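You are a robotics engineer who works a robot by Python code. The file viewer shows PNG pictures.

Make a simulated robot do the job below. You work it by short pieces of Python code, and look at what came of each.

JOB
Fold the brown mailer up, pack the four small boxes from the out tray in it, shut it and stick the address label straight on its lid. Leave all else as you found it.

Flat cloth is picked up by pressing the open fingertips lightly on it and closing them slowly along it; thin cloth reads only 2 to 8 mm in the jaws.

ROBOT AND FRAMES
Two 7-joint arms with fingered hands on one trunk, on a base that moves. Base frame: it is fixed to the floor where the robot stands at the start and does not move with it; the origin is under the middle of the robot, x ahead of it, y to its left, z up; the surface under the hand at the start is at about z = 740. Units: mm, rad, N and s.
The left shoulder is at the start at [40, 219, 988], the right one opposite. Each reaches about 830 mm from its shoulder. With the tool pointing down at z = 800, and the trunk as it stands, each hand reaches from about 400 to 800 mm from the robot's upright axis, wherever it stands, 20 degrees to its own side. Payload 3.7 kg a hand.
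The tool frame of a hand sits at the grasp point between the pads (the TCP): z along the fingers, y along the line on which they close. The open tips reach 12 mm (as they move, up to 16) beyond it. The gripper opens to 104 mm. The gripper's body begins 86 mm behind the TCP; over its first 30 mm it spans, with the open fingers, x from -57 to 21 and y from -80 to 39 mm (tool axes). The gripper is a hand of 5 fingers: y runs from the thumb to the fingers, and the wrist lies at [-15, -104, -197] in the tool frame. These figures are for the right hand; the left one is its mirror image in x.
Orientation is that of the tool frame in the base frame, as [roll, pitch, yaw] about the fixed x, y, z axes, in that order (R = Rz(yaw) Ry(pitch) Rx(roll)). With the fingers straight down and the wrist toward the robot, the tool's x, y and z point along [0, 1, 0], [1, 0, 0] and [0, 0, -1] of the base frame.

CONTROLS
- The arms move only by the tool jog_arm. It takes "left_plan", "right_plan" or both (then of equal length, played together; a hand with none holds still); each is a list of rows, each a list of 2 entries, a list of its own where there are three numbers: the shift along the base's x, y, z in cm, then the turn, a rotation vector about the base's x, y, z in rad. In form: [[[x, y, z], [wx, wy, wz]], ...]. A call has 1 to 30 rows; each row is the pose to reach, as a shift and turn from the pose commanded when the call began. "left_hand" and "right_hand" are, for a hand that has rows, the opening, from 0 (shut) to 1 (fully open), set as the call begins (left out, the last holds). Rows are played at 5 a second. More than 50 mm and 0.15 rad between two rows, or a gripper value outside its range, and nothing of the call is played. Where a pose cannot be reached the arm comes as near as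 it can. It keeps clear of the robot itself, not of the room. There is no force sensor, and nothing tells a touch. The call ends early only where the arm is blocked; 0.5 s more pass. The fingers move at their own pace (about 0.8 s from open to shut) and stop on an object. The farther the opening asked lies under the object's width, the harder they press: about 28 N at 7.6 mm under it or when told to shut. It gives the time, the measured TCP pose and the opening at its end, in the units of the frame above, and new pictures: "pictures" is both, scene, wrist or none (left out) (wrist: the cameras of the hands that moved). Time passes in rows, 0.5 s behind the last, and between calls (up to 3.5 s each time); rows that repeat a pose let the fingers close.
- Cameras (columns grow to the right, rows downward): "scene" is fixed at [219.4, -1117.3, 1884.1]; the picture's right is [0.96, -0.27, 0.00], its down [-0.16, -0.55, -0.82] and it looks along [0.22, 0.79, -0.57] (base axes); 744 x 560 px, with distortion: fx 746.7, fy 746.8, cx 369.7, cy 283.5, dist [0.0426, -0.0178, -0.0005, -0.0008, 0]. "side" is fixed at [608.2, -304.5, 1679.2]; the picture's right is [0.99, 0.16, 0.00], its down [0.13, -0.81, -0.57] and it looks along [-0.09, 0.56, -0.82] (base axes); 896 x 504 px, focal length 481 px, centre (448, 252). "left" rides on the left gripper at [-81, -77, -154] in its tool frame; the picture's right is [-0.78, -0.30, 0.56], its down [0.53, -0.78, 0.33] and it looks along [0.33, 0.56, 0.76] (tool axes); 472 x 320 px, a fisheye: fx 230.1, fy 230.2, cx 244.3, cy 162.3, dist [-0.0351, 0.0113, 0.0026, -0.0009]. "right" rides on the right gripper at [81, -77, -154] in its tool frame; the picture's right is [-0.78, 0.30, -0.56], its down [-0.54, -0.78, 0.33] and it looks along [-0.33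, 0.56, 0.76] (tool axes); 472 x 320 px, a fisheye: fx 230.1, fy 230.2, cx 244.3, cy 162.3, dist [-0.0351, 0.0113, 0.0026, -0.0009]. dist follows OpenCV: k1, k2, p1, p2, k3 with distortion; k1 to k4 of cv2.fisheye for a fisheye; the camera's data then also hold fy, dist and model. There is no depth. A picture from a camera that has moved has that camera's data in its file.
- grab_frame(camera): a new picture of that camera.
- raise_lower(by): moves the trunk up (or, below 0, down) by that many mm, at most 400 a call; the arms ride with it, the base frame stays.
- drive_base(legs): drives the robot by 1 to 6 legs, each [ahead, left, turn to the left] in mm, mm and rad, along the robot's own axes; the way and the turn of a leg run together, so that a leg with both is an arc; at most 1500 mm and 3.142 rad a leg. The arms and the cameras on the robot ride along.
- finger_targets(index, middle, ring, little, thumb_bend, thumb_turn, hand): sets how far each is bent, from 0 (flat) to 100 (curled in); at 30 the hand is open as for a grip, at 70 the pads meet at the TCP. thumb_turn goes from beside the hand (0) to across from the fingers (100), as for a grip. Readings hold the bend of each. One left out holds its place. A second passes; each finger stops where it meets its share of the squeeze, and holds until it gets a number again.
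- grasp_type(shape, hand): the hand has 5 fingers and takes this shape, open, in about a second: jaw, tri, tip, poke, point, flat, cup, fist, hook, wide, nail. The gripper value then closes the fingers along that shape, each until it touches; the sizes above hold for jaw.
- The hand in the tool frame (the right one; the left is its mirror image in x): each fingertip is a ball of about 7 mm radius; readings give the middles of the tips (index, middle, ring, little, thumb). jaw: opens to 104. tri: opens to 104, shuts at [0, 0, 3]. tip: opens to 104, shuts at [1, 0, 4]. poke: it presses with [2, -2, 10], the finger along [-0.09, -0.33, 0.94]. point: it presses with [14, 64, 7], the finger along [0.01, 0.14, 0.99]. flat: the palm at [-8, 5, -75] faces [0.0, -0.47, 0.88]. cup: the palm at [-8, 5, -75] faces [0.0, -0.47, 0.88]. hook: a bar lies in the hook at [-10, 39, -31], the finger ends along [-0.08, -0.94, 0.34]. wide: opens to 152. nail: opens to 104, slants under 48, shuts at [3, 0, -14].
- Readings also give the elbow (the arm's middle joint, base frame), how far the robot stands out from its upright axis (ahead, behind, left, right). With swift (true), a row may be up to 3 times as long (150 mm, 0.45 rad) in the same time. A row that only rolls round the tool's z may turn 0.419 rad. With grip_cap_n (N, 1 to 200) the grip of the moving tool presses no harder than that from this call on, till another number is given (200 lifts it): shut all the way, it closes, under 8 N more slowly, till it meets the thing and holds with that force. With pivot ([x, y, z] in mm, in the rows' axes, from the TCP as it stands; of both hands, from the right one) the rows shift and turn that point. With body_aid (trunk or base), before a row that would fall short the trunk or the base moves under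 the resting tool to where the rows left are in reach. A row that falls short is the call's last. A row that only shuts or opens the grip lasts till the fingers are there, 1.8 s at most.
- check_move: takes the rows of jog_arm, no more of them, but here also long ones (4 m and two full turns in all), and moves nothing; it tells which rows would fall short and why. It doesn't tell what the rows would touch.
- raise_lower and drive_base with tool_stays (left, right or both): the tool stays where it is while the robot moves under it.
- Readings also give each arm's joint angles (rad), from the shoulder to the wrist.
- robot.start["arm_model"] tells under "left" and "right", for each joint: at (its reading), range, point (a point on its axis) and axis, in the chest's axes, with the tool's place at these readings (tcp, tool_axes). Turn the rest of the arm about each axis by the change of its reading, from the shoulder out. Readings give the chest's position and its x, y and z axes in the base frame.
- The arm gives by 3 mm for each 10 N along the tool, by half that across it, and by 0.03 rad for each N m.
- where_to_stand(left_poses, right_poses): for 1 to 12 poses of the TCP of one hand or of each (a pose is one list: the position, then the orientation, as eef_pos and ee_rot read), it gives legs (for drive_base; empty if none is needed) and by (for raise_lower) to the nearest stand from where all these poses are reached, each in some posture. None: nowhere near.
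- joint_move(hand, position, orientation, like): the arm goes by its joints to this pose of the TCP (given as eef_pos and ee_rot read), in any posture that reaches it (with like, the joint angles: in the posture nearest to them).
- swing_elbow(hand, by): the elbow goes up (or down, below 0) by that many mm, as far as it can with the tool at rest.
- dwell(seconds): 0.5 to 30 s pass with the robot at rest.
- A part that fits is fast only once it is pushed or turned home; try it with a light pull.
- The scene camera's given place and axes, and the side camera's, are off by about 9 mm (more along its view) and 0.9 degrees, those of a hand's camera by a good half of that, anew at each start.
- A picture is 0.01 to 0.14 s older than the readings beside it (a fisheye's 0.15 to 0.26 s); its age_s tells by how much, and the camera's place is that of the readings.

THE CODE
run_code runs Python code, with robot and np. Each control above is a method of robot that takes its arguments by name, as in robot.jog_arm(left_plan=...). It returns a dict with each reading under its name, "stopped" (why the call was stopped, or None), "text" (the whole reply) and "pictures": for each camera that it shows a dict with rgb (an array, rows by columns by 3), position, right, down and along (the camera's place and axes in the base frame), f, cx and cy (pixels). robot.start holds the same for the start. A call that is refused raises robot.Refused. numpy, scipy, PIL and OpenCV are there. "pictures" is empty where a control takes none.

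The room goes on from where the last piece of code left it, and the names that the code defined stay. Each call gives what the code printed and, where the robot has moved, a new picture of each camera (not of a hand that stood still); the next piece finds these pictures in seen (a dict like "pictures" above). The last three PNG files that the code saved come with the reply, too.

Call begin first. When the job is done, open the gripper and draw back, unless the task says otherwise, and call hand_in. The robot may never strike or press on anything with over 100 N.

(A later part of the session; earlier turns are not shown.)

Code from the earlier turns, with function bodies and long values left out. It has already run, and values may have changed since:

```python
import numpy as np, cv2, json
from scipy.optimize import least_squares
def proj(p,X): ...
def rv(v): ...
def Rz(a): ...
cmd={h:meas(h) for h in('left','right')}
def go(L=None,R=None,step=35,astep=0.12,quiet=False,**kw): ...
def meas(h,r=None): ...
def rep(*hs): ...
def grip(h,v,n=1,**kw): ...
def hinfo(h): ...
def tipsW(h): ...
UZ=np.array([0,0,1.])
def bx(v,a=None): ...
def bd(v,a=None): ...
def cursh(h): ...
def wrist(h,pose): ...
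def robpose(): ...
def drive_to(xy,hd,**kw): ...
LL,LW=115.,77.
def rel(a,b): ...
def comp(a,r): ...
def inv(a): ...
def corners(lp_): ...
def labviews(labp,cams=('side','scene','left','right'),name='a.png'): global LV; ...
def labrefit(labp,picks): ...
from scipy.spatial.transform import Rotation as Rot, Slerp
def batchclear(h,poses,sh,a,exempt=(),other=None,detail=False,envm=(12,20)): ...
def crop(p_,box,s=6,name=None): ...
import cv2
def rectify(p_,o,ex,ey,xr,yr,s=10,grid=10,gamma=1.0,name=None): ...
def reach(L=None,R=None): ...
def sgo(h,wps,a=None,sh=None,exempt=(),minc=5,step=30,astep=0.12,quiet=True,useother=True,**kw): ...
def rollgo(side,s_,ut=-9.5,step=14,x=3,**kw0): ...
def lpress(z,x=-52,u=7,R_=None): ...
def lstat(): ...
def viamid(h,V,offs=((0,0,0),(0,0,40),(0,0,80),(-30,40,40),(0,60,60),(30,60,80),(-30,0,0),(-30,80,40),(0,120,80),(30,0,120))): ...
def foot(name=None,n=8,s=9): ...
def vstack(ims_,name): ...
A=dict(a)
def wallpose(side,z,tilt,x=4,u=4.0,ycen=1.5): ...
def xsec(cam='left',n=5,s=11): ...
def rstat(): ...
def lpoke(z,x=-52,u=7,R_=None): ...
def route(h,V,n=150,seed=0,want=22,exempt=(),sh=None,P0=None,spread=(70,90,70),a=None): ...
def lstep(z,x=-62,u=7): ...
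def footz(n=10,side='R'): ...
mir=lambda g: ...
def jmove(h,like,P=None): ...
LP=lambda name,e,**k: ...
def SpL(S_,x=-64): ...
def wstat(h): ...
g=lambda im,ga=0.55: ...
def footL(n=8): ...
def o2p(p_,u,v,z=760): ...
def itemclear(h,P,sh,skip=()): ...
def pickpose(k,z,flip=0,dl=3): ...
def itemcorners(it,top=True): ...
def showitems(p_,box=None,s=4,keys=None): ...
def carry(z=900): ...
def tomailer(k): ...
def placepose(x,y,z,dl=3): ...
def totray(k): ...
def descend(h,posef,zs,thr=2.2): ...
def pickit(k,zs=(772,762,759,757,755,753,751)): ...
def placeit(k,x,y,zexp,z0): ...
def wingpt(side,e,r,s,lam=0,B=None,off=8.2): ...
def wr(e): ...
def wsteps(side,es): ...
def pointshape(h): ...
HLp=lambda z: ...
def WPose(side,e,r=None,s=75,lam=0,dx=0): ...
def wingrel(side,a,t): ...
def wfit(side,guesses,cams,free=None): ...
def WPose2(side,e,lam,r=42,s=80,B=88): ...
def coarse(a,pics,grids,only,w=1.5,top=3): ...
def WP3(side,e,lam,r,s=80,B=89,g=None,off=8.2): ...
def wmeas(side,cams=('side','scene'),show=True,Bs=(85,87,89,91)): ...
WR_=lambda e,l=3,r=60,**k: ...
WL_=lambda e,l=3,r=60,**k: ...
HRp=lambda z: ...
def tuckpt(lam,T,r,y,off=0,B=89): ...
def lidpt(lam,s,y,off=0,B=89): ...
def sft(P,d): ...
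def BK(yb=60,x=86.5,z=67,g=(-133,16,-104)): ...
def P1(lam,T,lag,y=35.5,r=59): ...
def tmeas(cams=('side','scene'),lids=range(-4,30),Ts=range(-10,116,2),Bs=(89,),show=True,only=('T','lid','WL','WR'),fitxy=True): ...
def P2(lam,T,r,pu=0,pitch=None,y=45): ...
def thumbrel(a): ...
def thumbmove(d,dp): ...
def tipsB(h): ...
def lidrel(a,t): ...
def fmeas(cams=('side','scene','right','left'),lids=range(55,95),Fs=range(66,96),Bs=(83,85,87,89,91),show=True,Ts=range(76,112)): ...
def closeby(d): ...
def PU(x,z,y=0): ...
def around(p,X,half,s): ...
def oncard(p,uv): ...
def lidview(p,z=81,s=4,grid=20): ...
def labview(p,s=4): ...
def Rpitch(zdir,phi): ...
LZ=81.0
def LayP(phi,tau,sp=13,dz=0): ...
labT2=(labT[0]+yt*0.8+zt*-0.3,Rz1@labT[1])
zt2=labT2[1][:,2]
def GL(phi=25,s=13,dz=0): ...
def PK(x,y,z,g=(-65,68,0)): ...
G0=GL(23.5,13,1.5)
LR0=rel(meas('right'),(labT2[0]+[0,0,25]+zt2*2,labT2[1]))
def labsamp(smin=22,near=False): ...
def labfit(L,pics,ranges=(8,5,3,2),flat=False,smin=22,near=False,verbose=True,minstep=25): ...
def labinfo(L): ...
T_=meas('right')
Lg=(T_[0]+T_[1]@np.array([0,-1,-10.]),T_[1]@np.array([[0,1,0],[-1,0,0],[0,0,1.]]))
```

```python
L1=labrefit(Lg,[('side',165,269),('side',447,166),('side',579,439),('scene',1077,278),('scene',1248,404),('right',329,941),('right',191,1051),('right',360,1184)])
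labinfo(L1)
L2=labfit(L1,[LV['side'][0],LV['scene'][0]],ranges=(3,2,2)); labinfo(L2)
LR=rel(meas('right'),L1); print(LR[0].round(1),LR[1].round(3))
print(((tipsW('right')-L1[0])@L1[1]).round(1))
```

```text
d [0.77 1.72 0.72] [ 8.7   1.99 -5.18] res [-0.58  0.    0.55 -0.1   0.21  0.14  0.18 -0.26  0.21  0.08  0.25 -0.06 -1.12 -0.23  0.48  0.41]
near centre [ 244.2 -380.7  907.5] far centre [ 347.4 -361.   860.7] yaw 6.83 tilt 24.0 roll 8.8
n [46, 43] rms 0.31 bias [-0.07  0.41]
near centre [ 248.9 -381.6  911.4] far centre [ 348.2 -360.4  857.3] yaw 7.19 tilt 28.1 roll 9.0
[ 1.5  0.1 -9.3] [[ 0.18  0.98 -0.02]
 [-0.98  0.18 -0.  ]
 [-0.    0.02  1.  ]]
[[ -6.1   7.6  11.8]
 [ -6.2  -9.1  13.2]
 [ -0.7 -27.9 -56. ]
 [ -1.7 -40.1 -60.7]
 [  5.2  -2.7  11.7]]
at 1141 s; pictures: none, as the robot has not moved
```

```python
def LabAt(tau,dz=0,dx=0,dy=0,dyaw=0,droll=0):
    d=Rz(dyaw)@bd([1,0,0]); yv=Rz(dyaw)@bd([0,1,0]); z=d*np.cos(np.radians(tau))-UZ*np.sin(np.radians(tau)); Rl=np.c_[np.cross(yv,z),yv,z]
    Rl=rv(np.radians(droll)*z)@Rl
    far=bx([58+dx,-19.4+dy,LZ+dz]); return (far-LL*z,Rl)
def ToolFor(L): return comp(L,inv(LR))
V=ToolFor(LabAt(23,45)); print(V[0],wrist('right',V))
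DV=np.array([-40,185,0.])
sgo('right',[sft(V,-DV)],step=12,astep=0.05); rep('right'); hinfo('right')
for h in ('left','right'):
    P=meas(h); ps=[(P[0]+DV*t,P[1]) for t in np.linspace(0,1.1,12)]
    b,w=batchclear(h,ps,cursh(h),A,(),None,True); print(h,b.min().round(),w[b.argmin()])
labviews(comp(meas('right'),LR),cams=('side','scene','right','left'))
```

```text
[  30.55 -138.13  908.46] [-191.77 -151.98  893.29]
right moved; least clearance 59 wp0 disp-th3; err 3.0
right pos [  72.02 -325.34  907.1 ] err [ 1.47 -2.21 -1.36] rerr [0.22 0.17 0.05] w 0.0 q [0.73, 0.63, -1.36, 2.04, -0.97, -1.32, 1.46] elb [-235. -621.  903.]
right tri w 0.0 bend [70.0, 71.0, 100.0, 100.0, 71.0, 100.0] tips [[9.3, 5.7, 3.0], [-8.0, 4.0, 3.8], [-25.0, -3.9, -65.8], [-37.0, -5.1, -70.8], [-1.1, -6.7, 3.4]]
left 148.0 tray-idx3
right 80.0 torso-wrist
at 1145 s; pictures: scene, right, side, a.png
```

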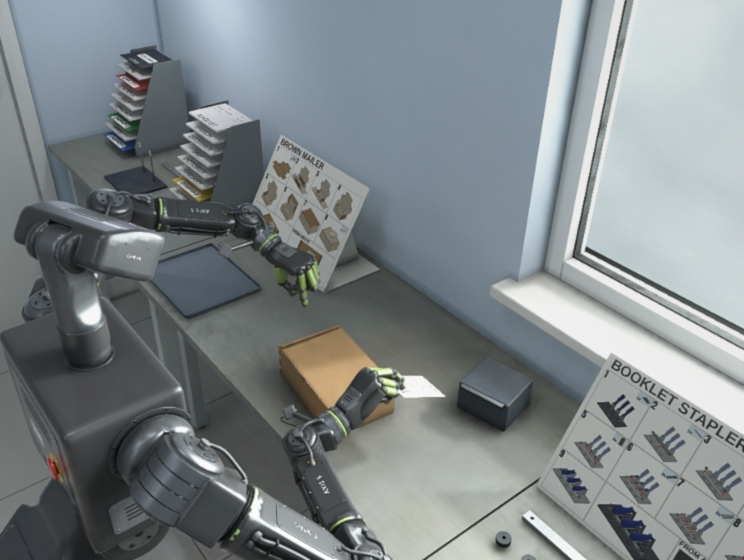

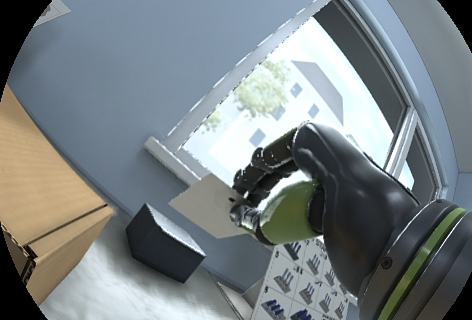

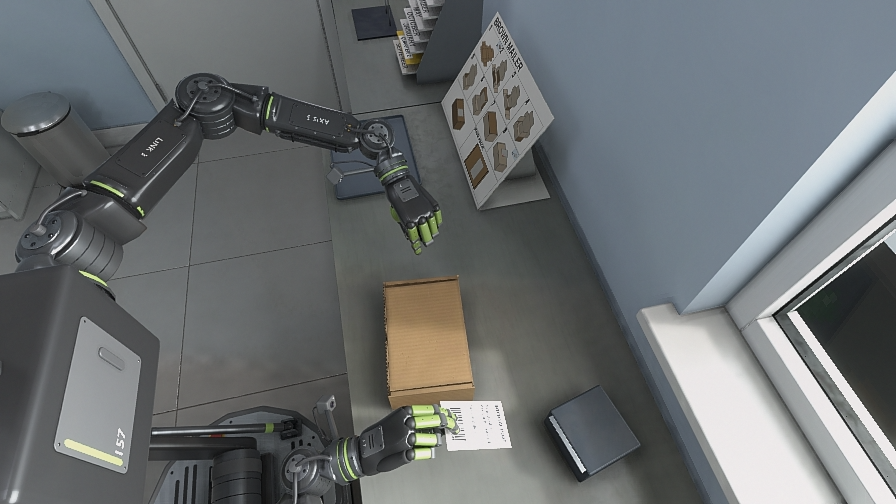

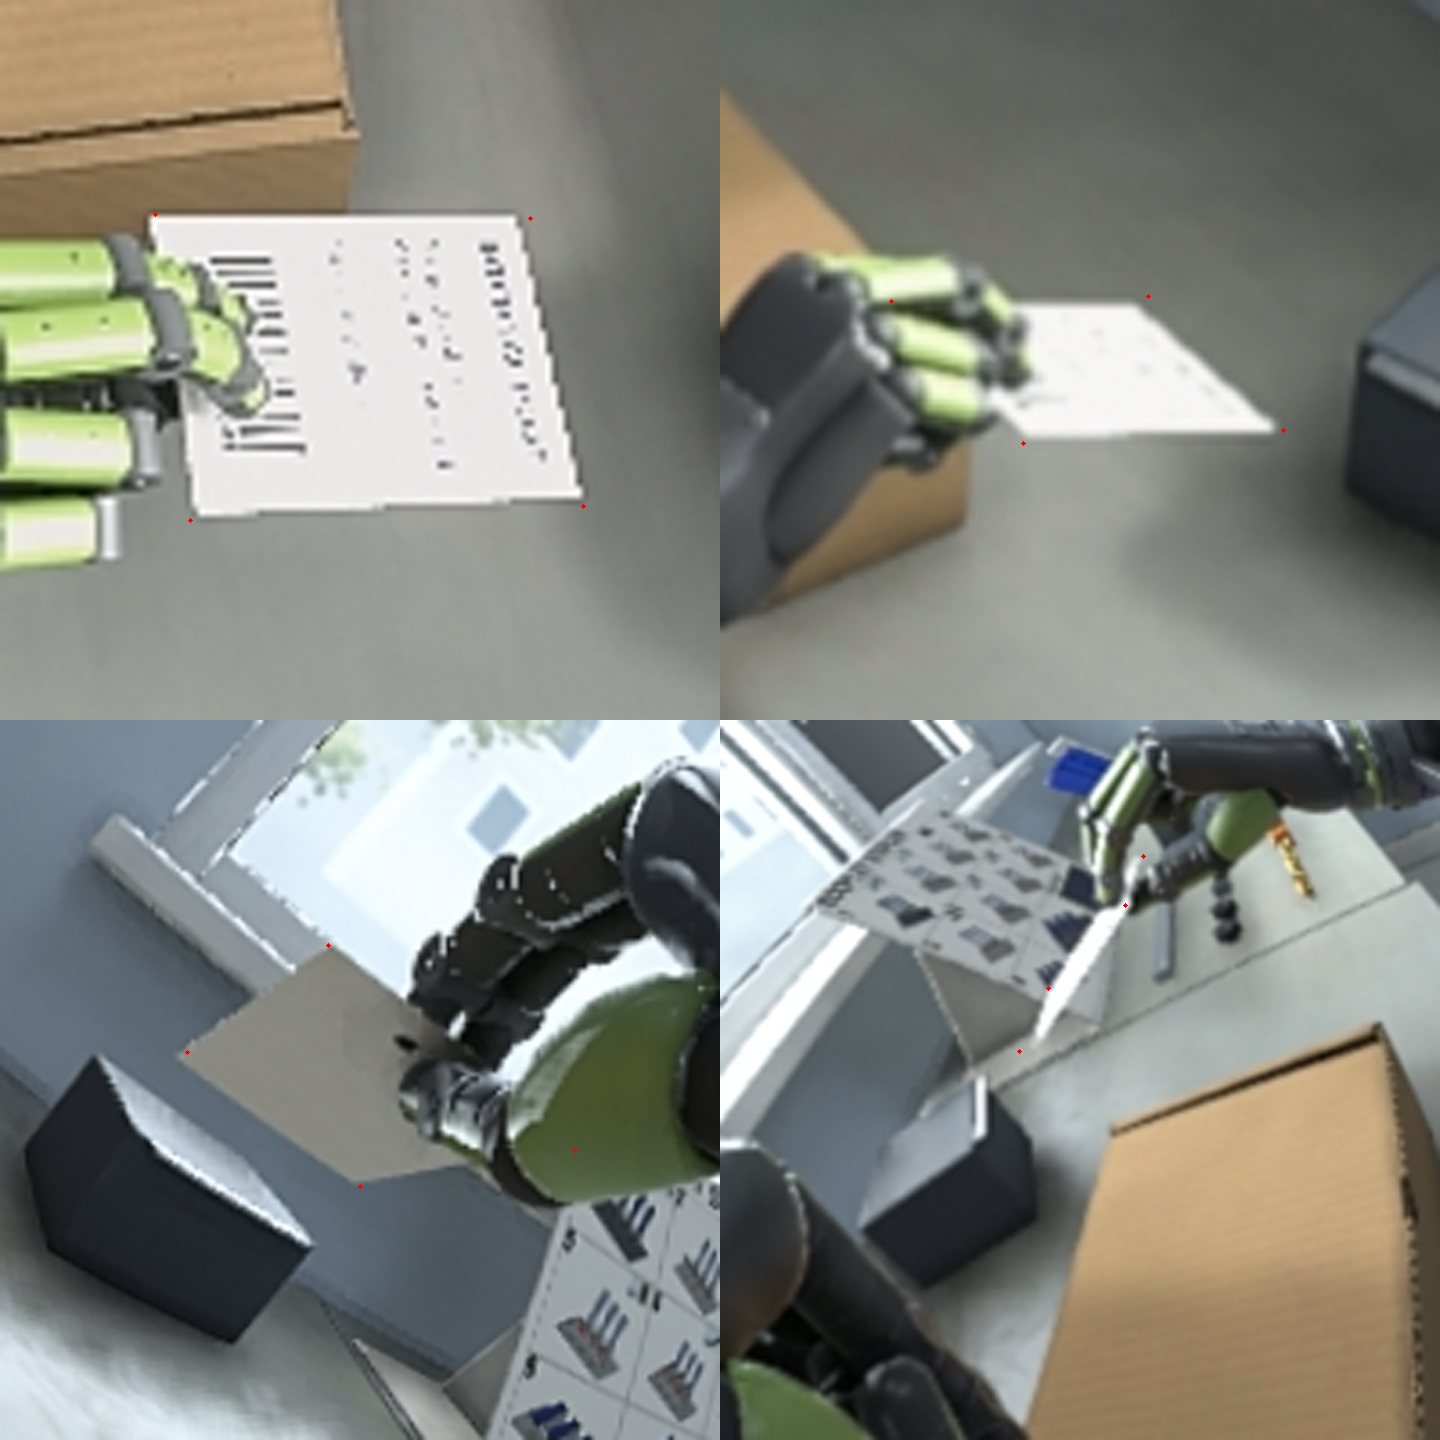

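```python
p0,h0=robpose()
drive_to(p0+DV[:2],h0)
rep('right','left'); hinfo('right')
go(R=[ToolFor(LabAt(21,30))],step=8,astep=0.04,quiet=True); rep('right')
labviews(comp(meas('right'),LR),cams=('side','scene','right','left'))
L2=labfit(comp(meas('right'),LR),[LV['side'][0],LV['scene'][0]],ranges=(4,3,2)); labinfo(L2); labinfo(comp(meas('right'),LR)); labinfo(LabAt(21,30))
```

```text
robot (array([-499.02,  -48.35]), np.float64(0.30264978961520583)) chest [-496.72  -47.99 1098.7 ]
right pos [  33.22 -142.08  906.5 ] err [0. 0. 0.] rerr [0. 0. 0.] w 0.0 q [0.73, 0.63, -1.36, 2.04, -0.97, -1.32, 1.46] elb [-274. -438.  905.]
left pos [ 48.03 197.93 903.4 ] err [0. 0. 0.] rerr [0. 0. 0.] w 0.0 q [1.75, 0.98, -2.03, 1.32, -0.3, 0.9, 1.64] elb [-269.  427. 1128.]
right tri w 0.0 bend [70.0, 71.0, 100.0, 100.0, 71.0, 100.0] tips [[9.3, 5.7, 3.0], [-8.0, 4.0, 3.8], [-25.0, -3.9, -65.8], [-37.0, -5.1, -70.8], [0.5, -6.5, 2.3]]
right pos [  28.88 -136.54  889.1 ] err [-0.29  1.45 -0.94] rerr [-0.13 -0.15  0.01] w 0.0 q [0.69, 0.61, -1.39, 1.98, -1.08, -1.32, 1.52] elb [-280. -433.  891.]
n [46, 42] rms 0.21 bias [-0.01  0.24]
near centre [  20.5 -134.9  894.6] far centre [ 125.3 -143.4  848.2] yaw -3.67 tilt 23.8 roll -2.2
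near centre [  20.3 -134.3  892.2] far centre [ 127.2 -145.7  851.3] yaw -6.04 tilt 20.8 roll -0.1
near centre [  20.6 -135.7  893.2] far centre [ 127.4 -147.1  852. ] yaw -6.05 tilt 21.0 roll 0.0
at 1148 s; pictures: scene, right, left, side, a.png
```

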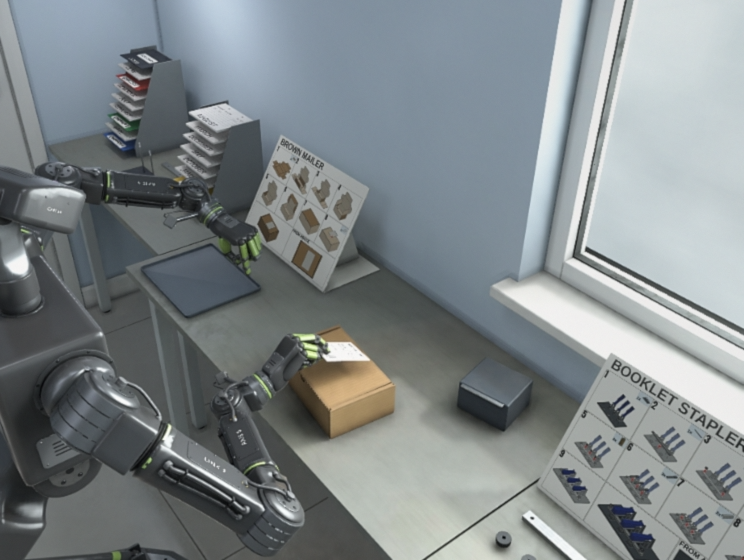

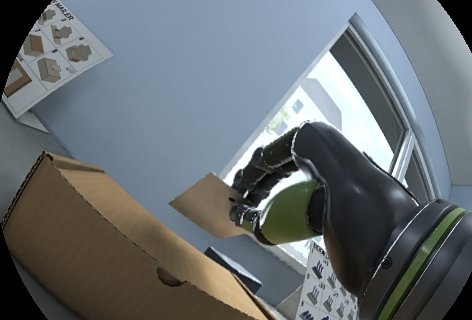

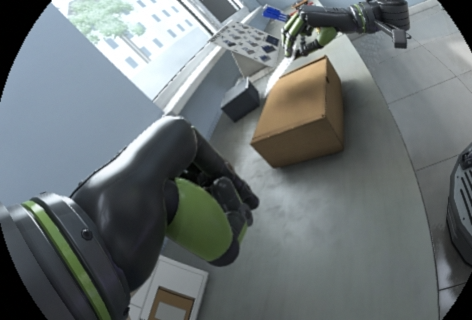

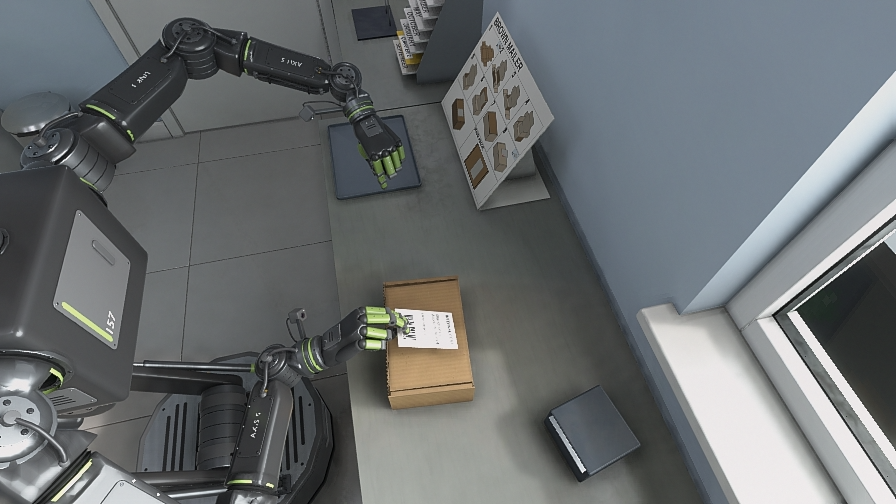

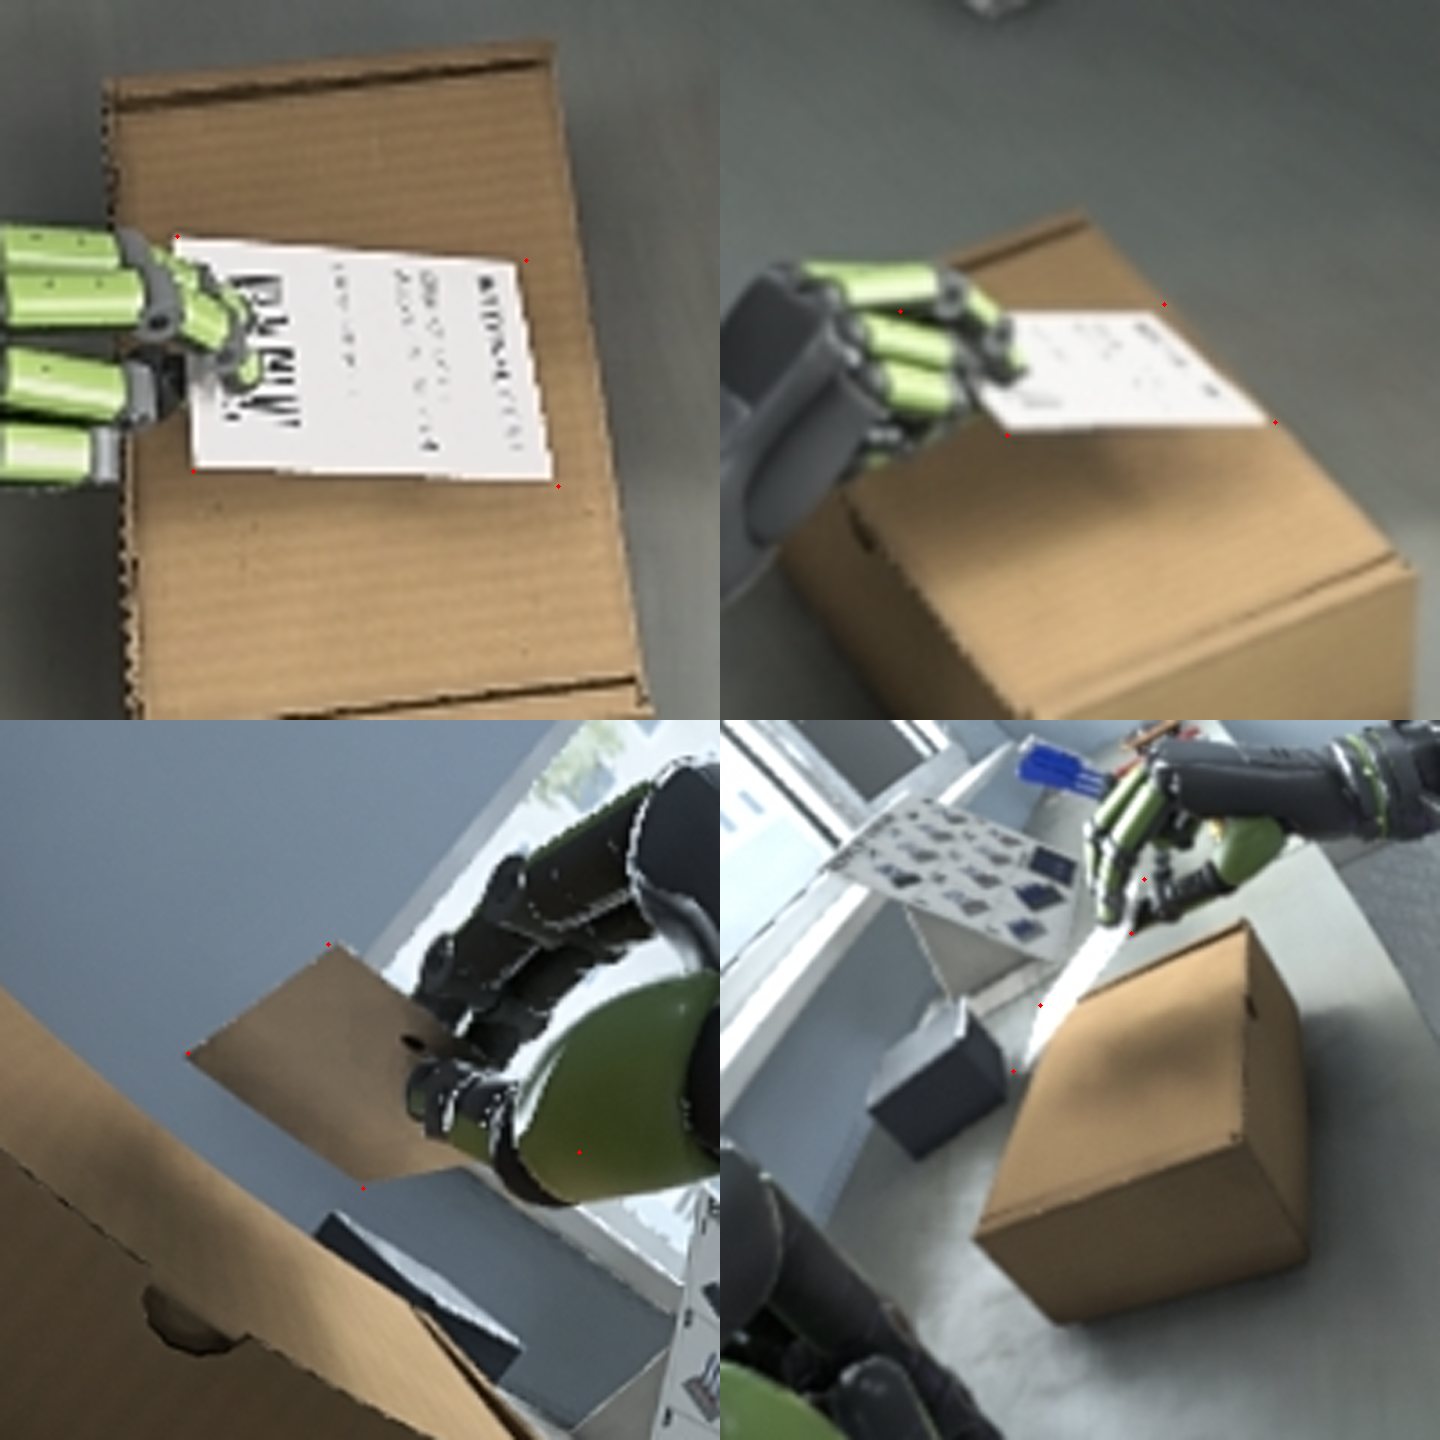

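```python
LR=rel(meas('right'),L2)
VL=PK(55,55,LZ+60)
sgo('left',[VL],minc=10); rep('left')
go(R=[ToolFor(LabAt(17,14))],step=6,astep=0.03,quiet=True); rep('right'); hinfo('right')
def lablook(cams=('side','scene','left'),show=True):
    Lp=comp(meas('right'),LR)
    labviews(Lp,cams=('side','scene','right','left'))
    L=labfit(Lp,[LV[c][0] for c in cams],ranges=(4,3,2)); labbox(L); return L
def labbox(L):
    c=(corners(L)-[A['x'],A['y'],741])@Rz(A['yaw']); Rl=Rz(-A['yaw'])@L[1]
    print('corners (box frame) NL,NR,FR,FL',c.round(1).tolist(),'far-edge yaw %.2f long-axis yaw %.2f tilt %.1f roll %.1f'%(np.degrees(np.arctan2(-Rl[0,1],Rl[1,1])),np.degrees(np.arctan2(Rl[1,2],Rl[0,2])),-np.degrees(np.arcsin(Rl[2,2])),np.degrees(np.arcsin(Rl[2,1]))))
L3=lablook(); L4=labfit(L3,[LV[c][0] for c in ('side','scene')],ranges=(3,2)); labbox(L4); labbox(comp(meas('right'),LR))
```

```text
left moved; least clearance 88 wp0 other-idx2; err 1.2
left pos [133.22 -69.9  884.3 ] err [ 0.44 -1.11 -0.14] rerr [-0.04  0.17  0.09] w 0.0 q [1.62, 0.29, -1.97, 0.97, -0.26, 0.62, 1.85] elb [-149.  245. 1108.]
right pos [  26.44 -135.65  864.4 ] err [-0.54  1.64 -0.69] rerr [-0.01 -0.23  0.13] w 0.0 q [0.63, 0.54, -1.42, 1.81, -1.31, -1.39, 1.68] elb [-287. -411.  875.]
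right tri w 0.0 bend [70.0, 71.0, 100.0, 100.0, 70.0, 100.0] tips [[9.5, 7.4, 3.1], [-8.0, 4.0, 3.8], [-25.0, -3.9, -65.8], [-37.0, -5.1, -70.8], [0.1, -5.6, 2.7]]
n [46, 45, 45] rms 0.22 bias [ 0.03  0.22 -0.38]
corners (box frame) NL,NR,FR,FL [[-53.0, 20.5, 127.6], [-53.7, -56.5, 128.1], [56.6, -57.6, 95.5], [57.2, 19.4, 95.1]] far-edge yaw -0.49 long-axis yaw -0.59 tilt 16.4 roll -0.3
n [46, 45] rms 0.13 bias [-0.1   0.15]
corners (box frame) NL,NR,FR,FL [[-52.4, 21.3, 126.4], [-53.0, -55.7, 126.0], [57.4, -56.4, 93.7], [58.0, 20.6, 94.1]] far-edge yaw -0.44 long-axis yaw -0.36 tilt 16.3 roll 0.3
corners (box frame) NL,NR,FR,FL [[-52.8, 20.7, 127.9], [-52.6, -56.3, 127.9], [57.5, -56.1, 94.7], [57.3, 20.9, 94.7]] far-edge yaw 0.13 long-axis yaw 0.14 tilt 16.8 roll 0.0
at 1153 s; pictures: scene, right, left, side, a.png
```

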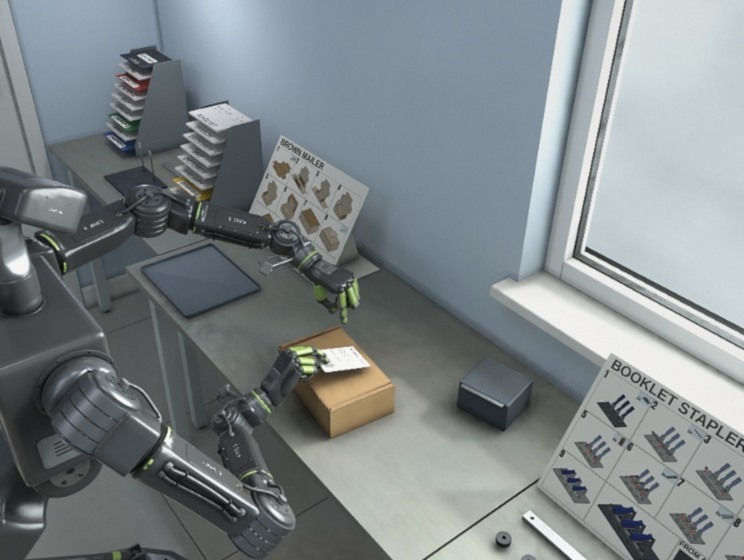

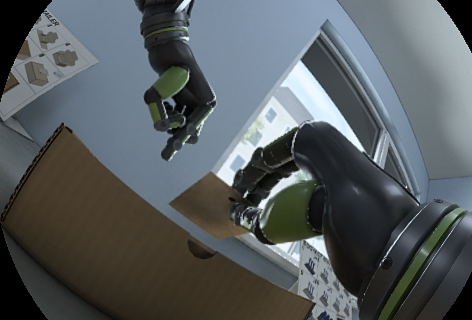

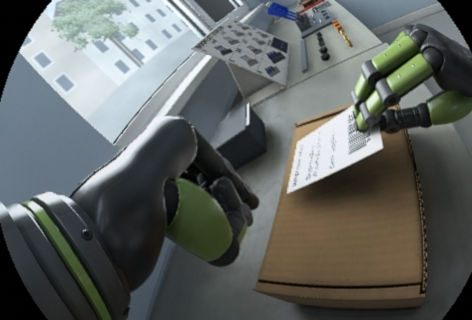

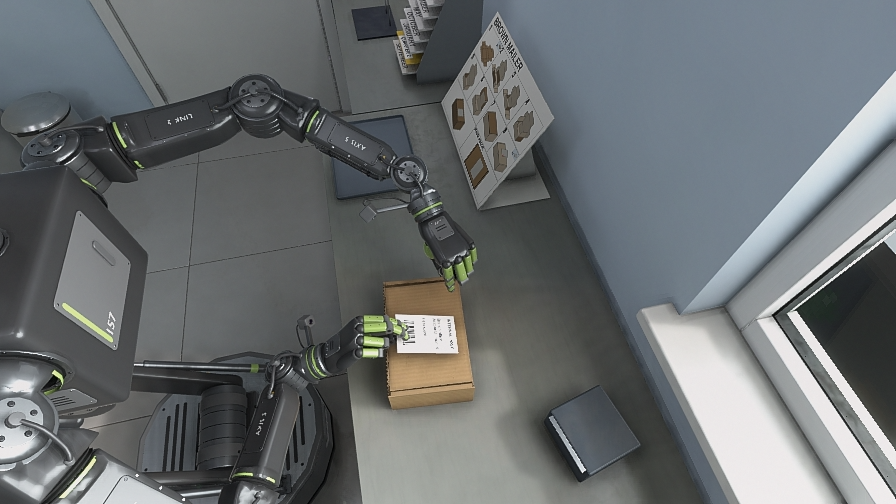

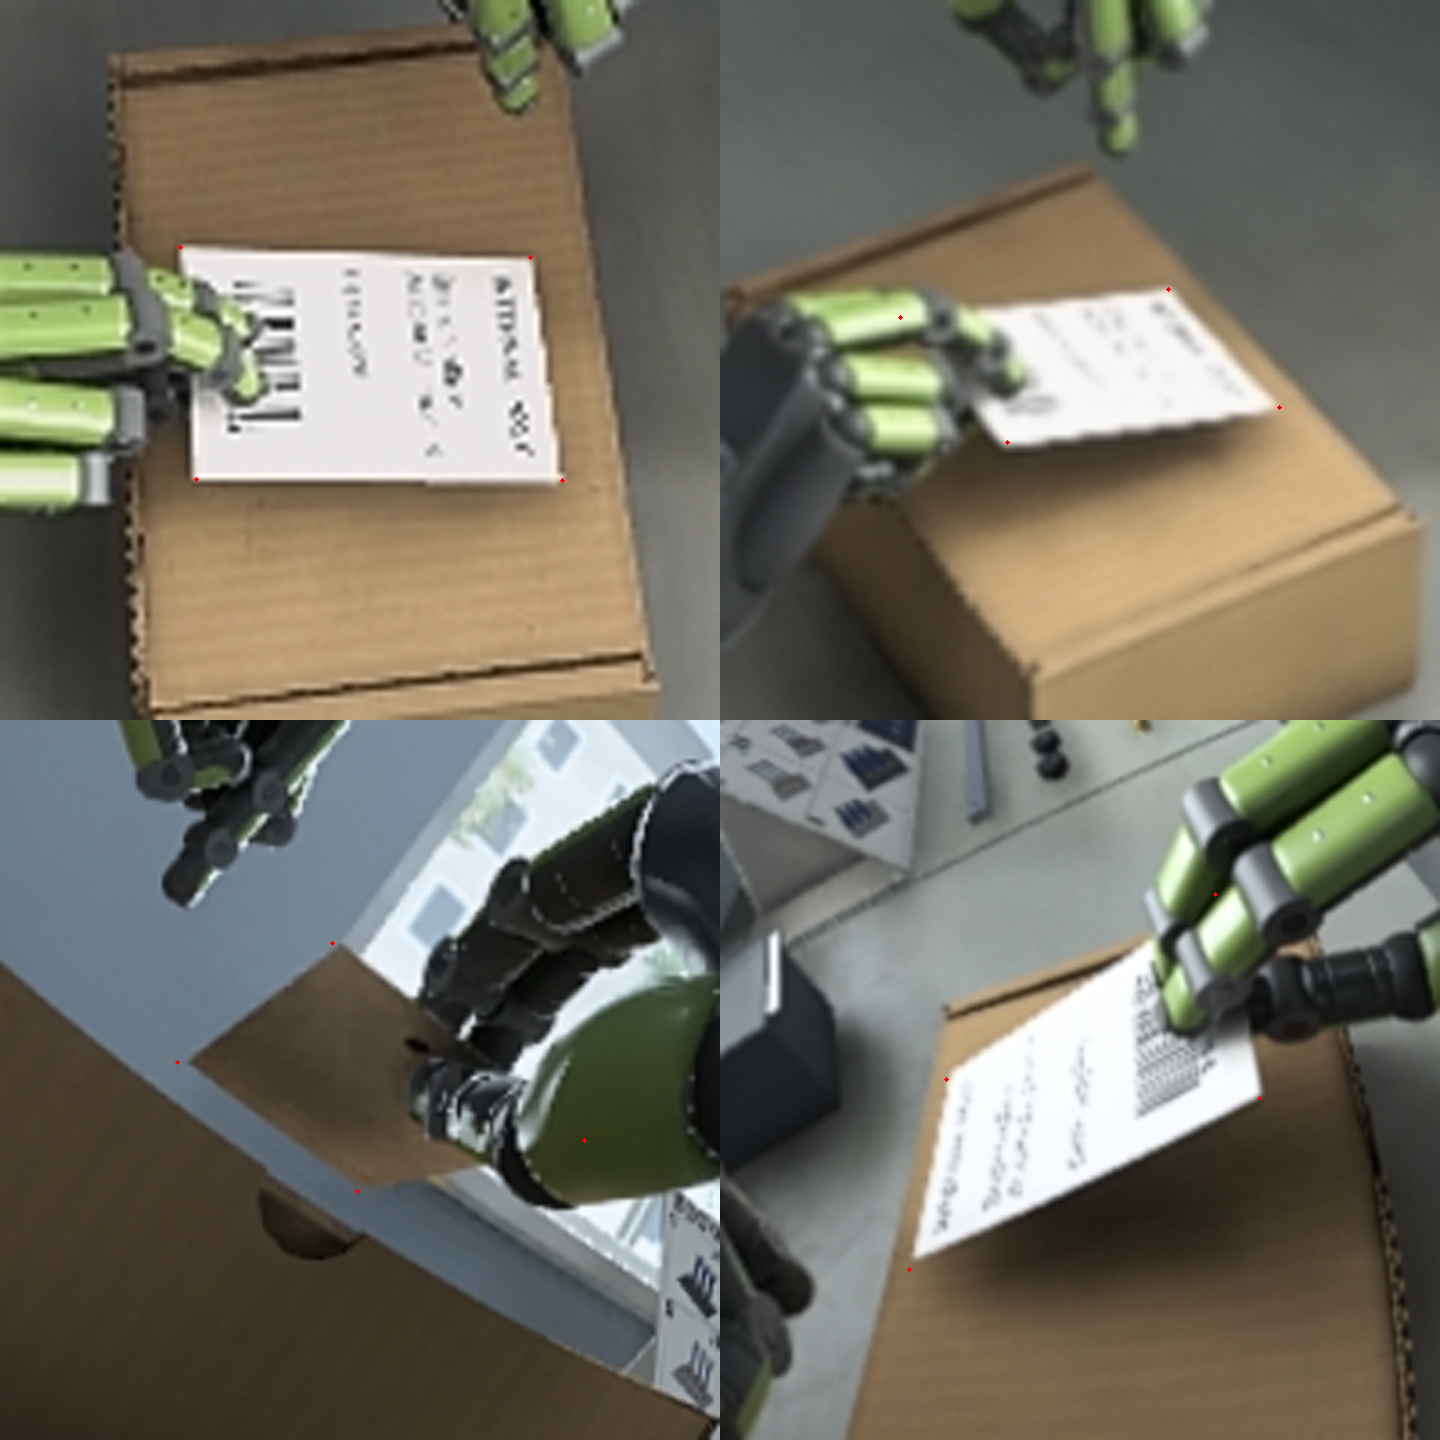

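```python
Lm=((L3[0]+L4[0])/2,Rot.from_matrix([L3[1],L4[1]]).mean().as_matrix())
LR=rel(meas('right'),Lm)
eR=meas('right')[0]-cmd['right'][0]
P=ToolFor(LabAt(15,4)); 
b,w=batchclear('right',[P,ToolFor(LabAt(12,0))],cursh('right'),A,(),(meas('left'),cursh('left')),True); print(b.round(),w)
go(R=[sft(P,-eR*[1,1,0])],step=4,astep=0.02,quiet=True); rep('right'); hinfo('right')
L3=lablook(); L4=labfit(L3,[LV[c][0] for c in ('side','scene')],ranges=(3,2)); labbox(L4); labbox(comp(meas('right'),LR))
```

```text
[16.  5.] ['F-th2' 'F-th2']
right pos [  25.72 -137.41  850.4 ] err [-1.1   1.59 -1.98] rerr [ 0.07 -0.05 -0.06] w 0.0 q [0.62, 0.53, -1.44, 1.75, -1.36, -1.4, 1.74] elb [-287. -412.  866.]
right tri w 0.0 bend [70.0, 71.0, 100.0, 100.0, 70.0, 100.0] tips [[9.5, 7.4, 3.1], [-8.0, 4.0, 3.8], [-25.0, -3.9, -65.8], [-37.0, -5.1, -70.8], [0.1, -5.6, 2.7]]
n [46, 45, 45] rms 0.24 bias [ 0.07  0.15 -0.3 ]
corners (box frame) NL,NR,FR,FL [[-52.8, 19.2, 114.4], [-53.1, -57.8, 114.7], [57.9, -58.2, 84.5], [58.1, 18.8, 84.2]] far-edge yaw -0.18 long-axis yaw -0.22 tilt 15.2 roll -0.2
n [46, 45] rms 0.12 bias [-0.04  0.15]
corners (box frame) NL,NR,FR,FL [[-52.3, 20.3, 112.4], [-52.4, -56.7, 112.1], [58.7, -56.8, 82.5], [58.9, 20.2, 82.8]] far-edge yaw -0.11 long-axis yaw -0.04 tilt 14.9 roll 0.2
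corners (box frame) NL,NR,FR,FL [[-53.6, 19.0, 112.8], [-53.7, -58.0, 112.7], [57.4, -58.1, 83.0], [57.5, 18.9, 83.1]] far-edge yaw -0.06 long-axis yaw -0.04 tilt 15.0 roll 0.1
at 1154 s; pictures: scene, right, side, a.png
```

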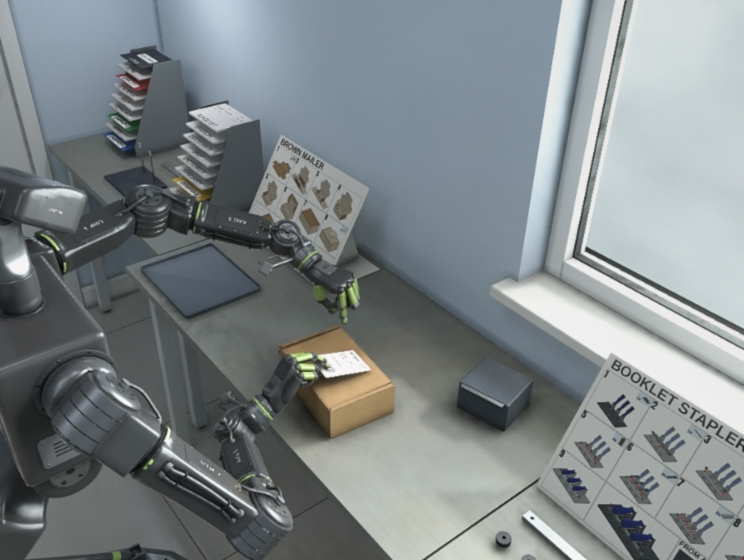

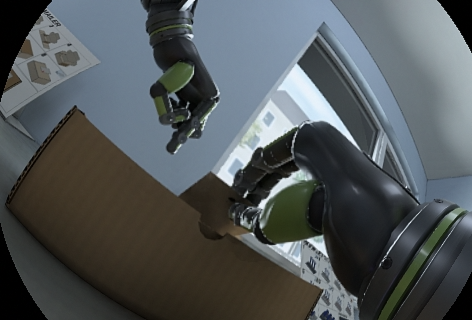

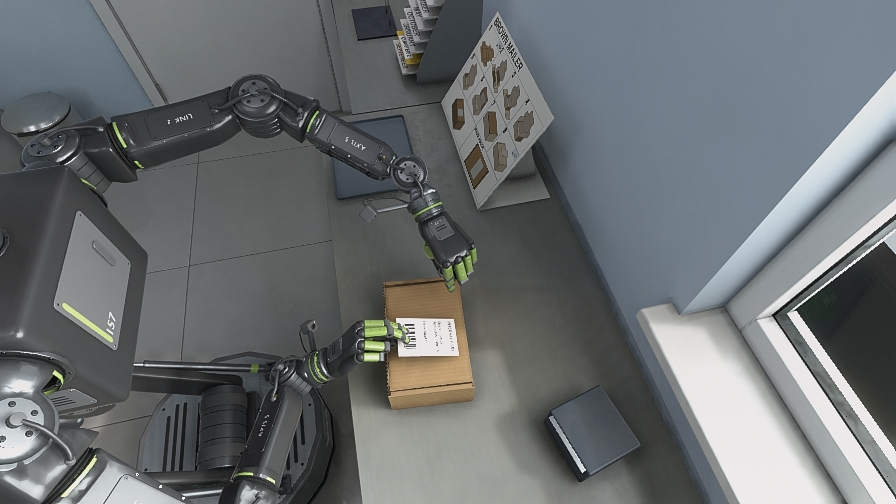

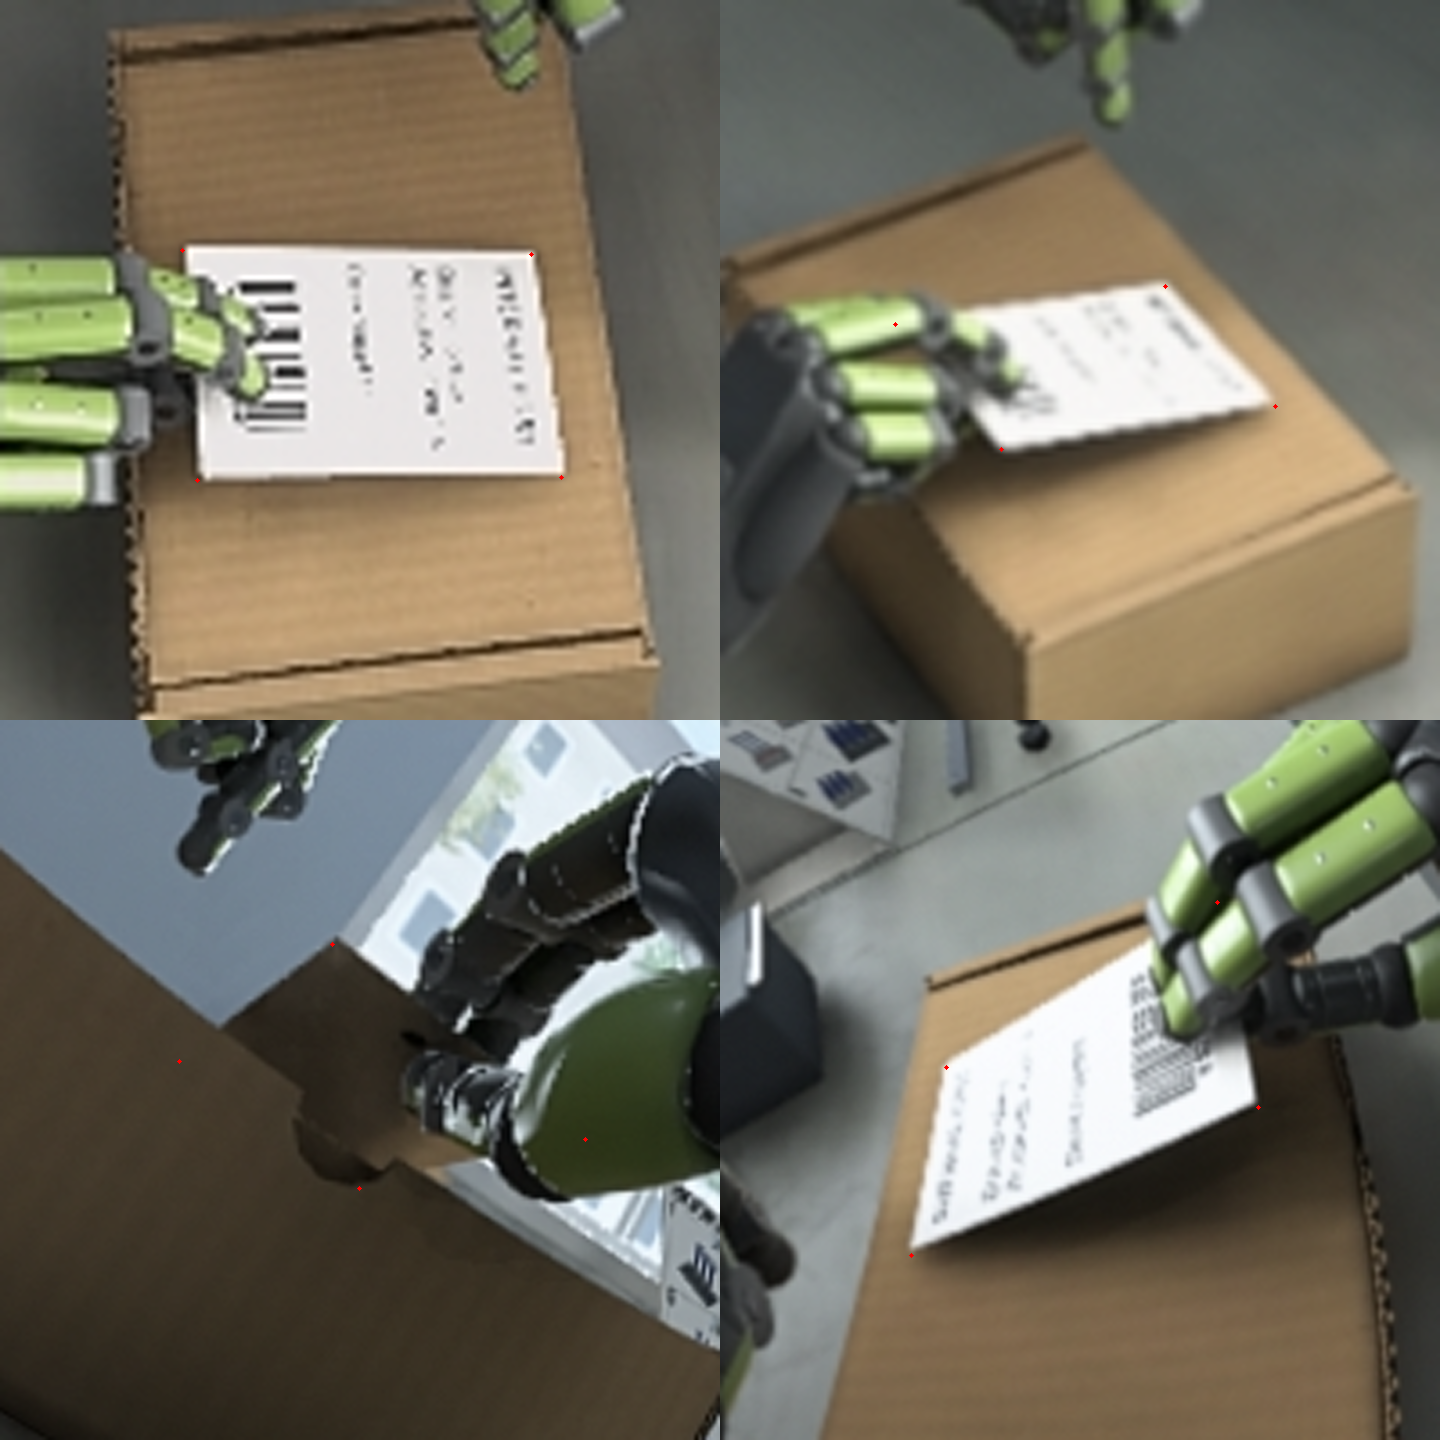

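```python
go(R=[sft(cmd['right'],bd([-1.8,-0.3,-7]))],step=2,quiet=True); rep('right'); hinfo('right')
sgo('left',[PK(52,10,LZ+45),PK(51,-19.4,LZ+20)],minc=8,step=12); rep('left'); print(tipsB('left')[0])
LR=rel(meas('right'),LabAt(12.5,0))
L3=lablook(); L4=labfit(L3,[LV[c][0] for c in ('side','scene')],ranges=(3,2)); labbox(L4)
```

```text
right pos [  25.01 -139.17  845.5 ] err [ 0.01 -0.06  0.12] rerr [ 0.11 -0.16 -0.04] w 0.0 q [0.62, 0.53, -1.47, 1.73, -1.36, -1.42, 1.77] elb [-289. -412.  872.]
right tri w 0.0 bend [70.0, 71.0, 100.0, 100.0, 70.0, 100.0] tips [[9.5, 7.4, 3.1], [-8.0, 4.0, 3.8], [-25.0, -3.9, -65.8], [-37.0, -5.1, -70.8], [-0.2, -7.0, 3.6]]
left moved; least clearance 12 wp1 lid-idx3; err 2.0
left pos [ 122.03 -143.71  845.5 ] err [ 1.07 -1.36  1.06] rerr [-0.02  0.12  0.15] w 0.0 q [1.54, 0.13, -1.98, 0.89, -0.27, 0.5, 1.86] elb [-146.  195. 1082.]
[ 51.  -17.6 101.2]
n [35, 45, 38] rms 0.15 bias [ 0.06  0.18 -0.05]
corners (box frame) NL,NR,FR,FL [[-54.5, 17.8, 105.4], [-54.5, -59.2, 106.1], [57.6, -59.5, 80.5], [57.7, 17.5, 79.8]] far-edge yaw -0.03 long-axis yaw -0.15 tilt 12.9 roll -0.5
n [35, 45] rms 0.16 bias [-0.04  0.07]
corners (box frame) NL,NR,FR,FL [[-54.1, 17.2, 106.3], [-53.7, -59.8, 106.1], [58.2, -59.2, 79.9], [57.8, 17.8, 80.0]] far-edge yaw 0.30 long-axis yaw 0.33 tilt 13.2 roll 0.1
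at 1158 s; pictures: scene, right, left, side, a.png
```

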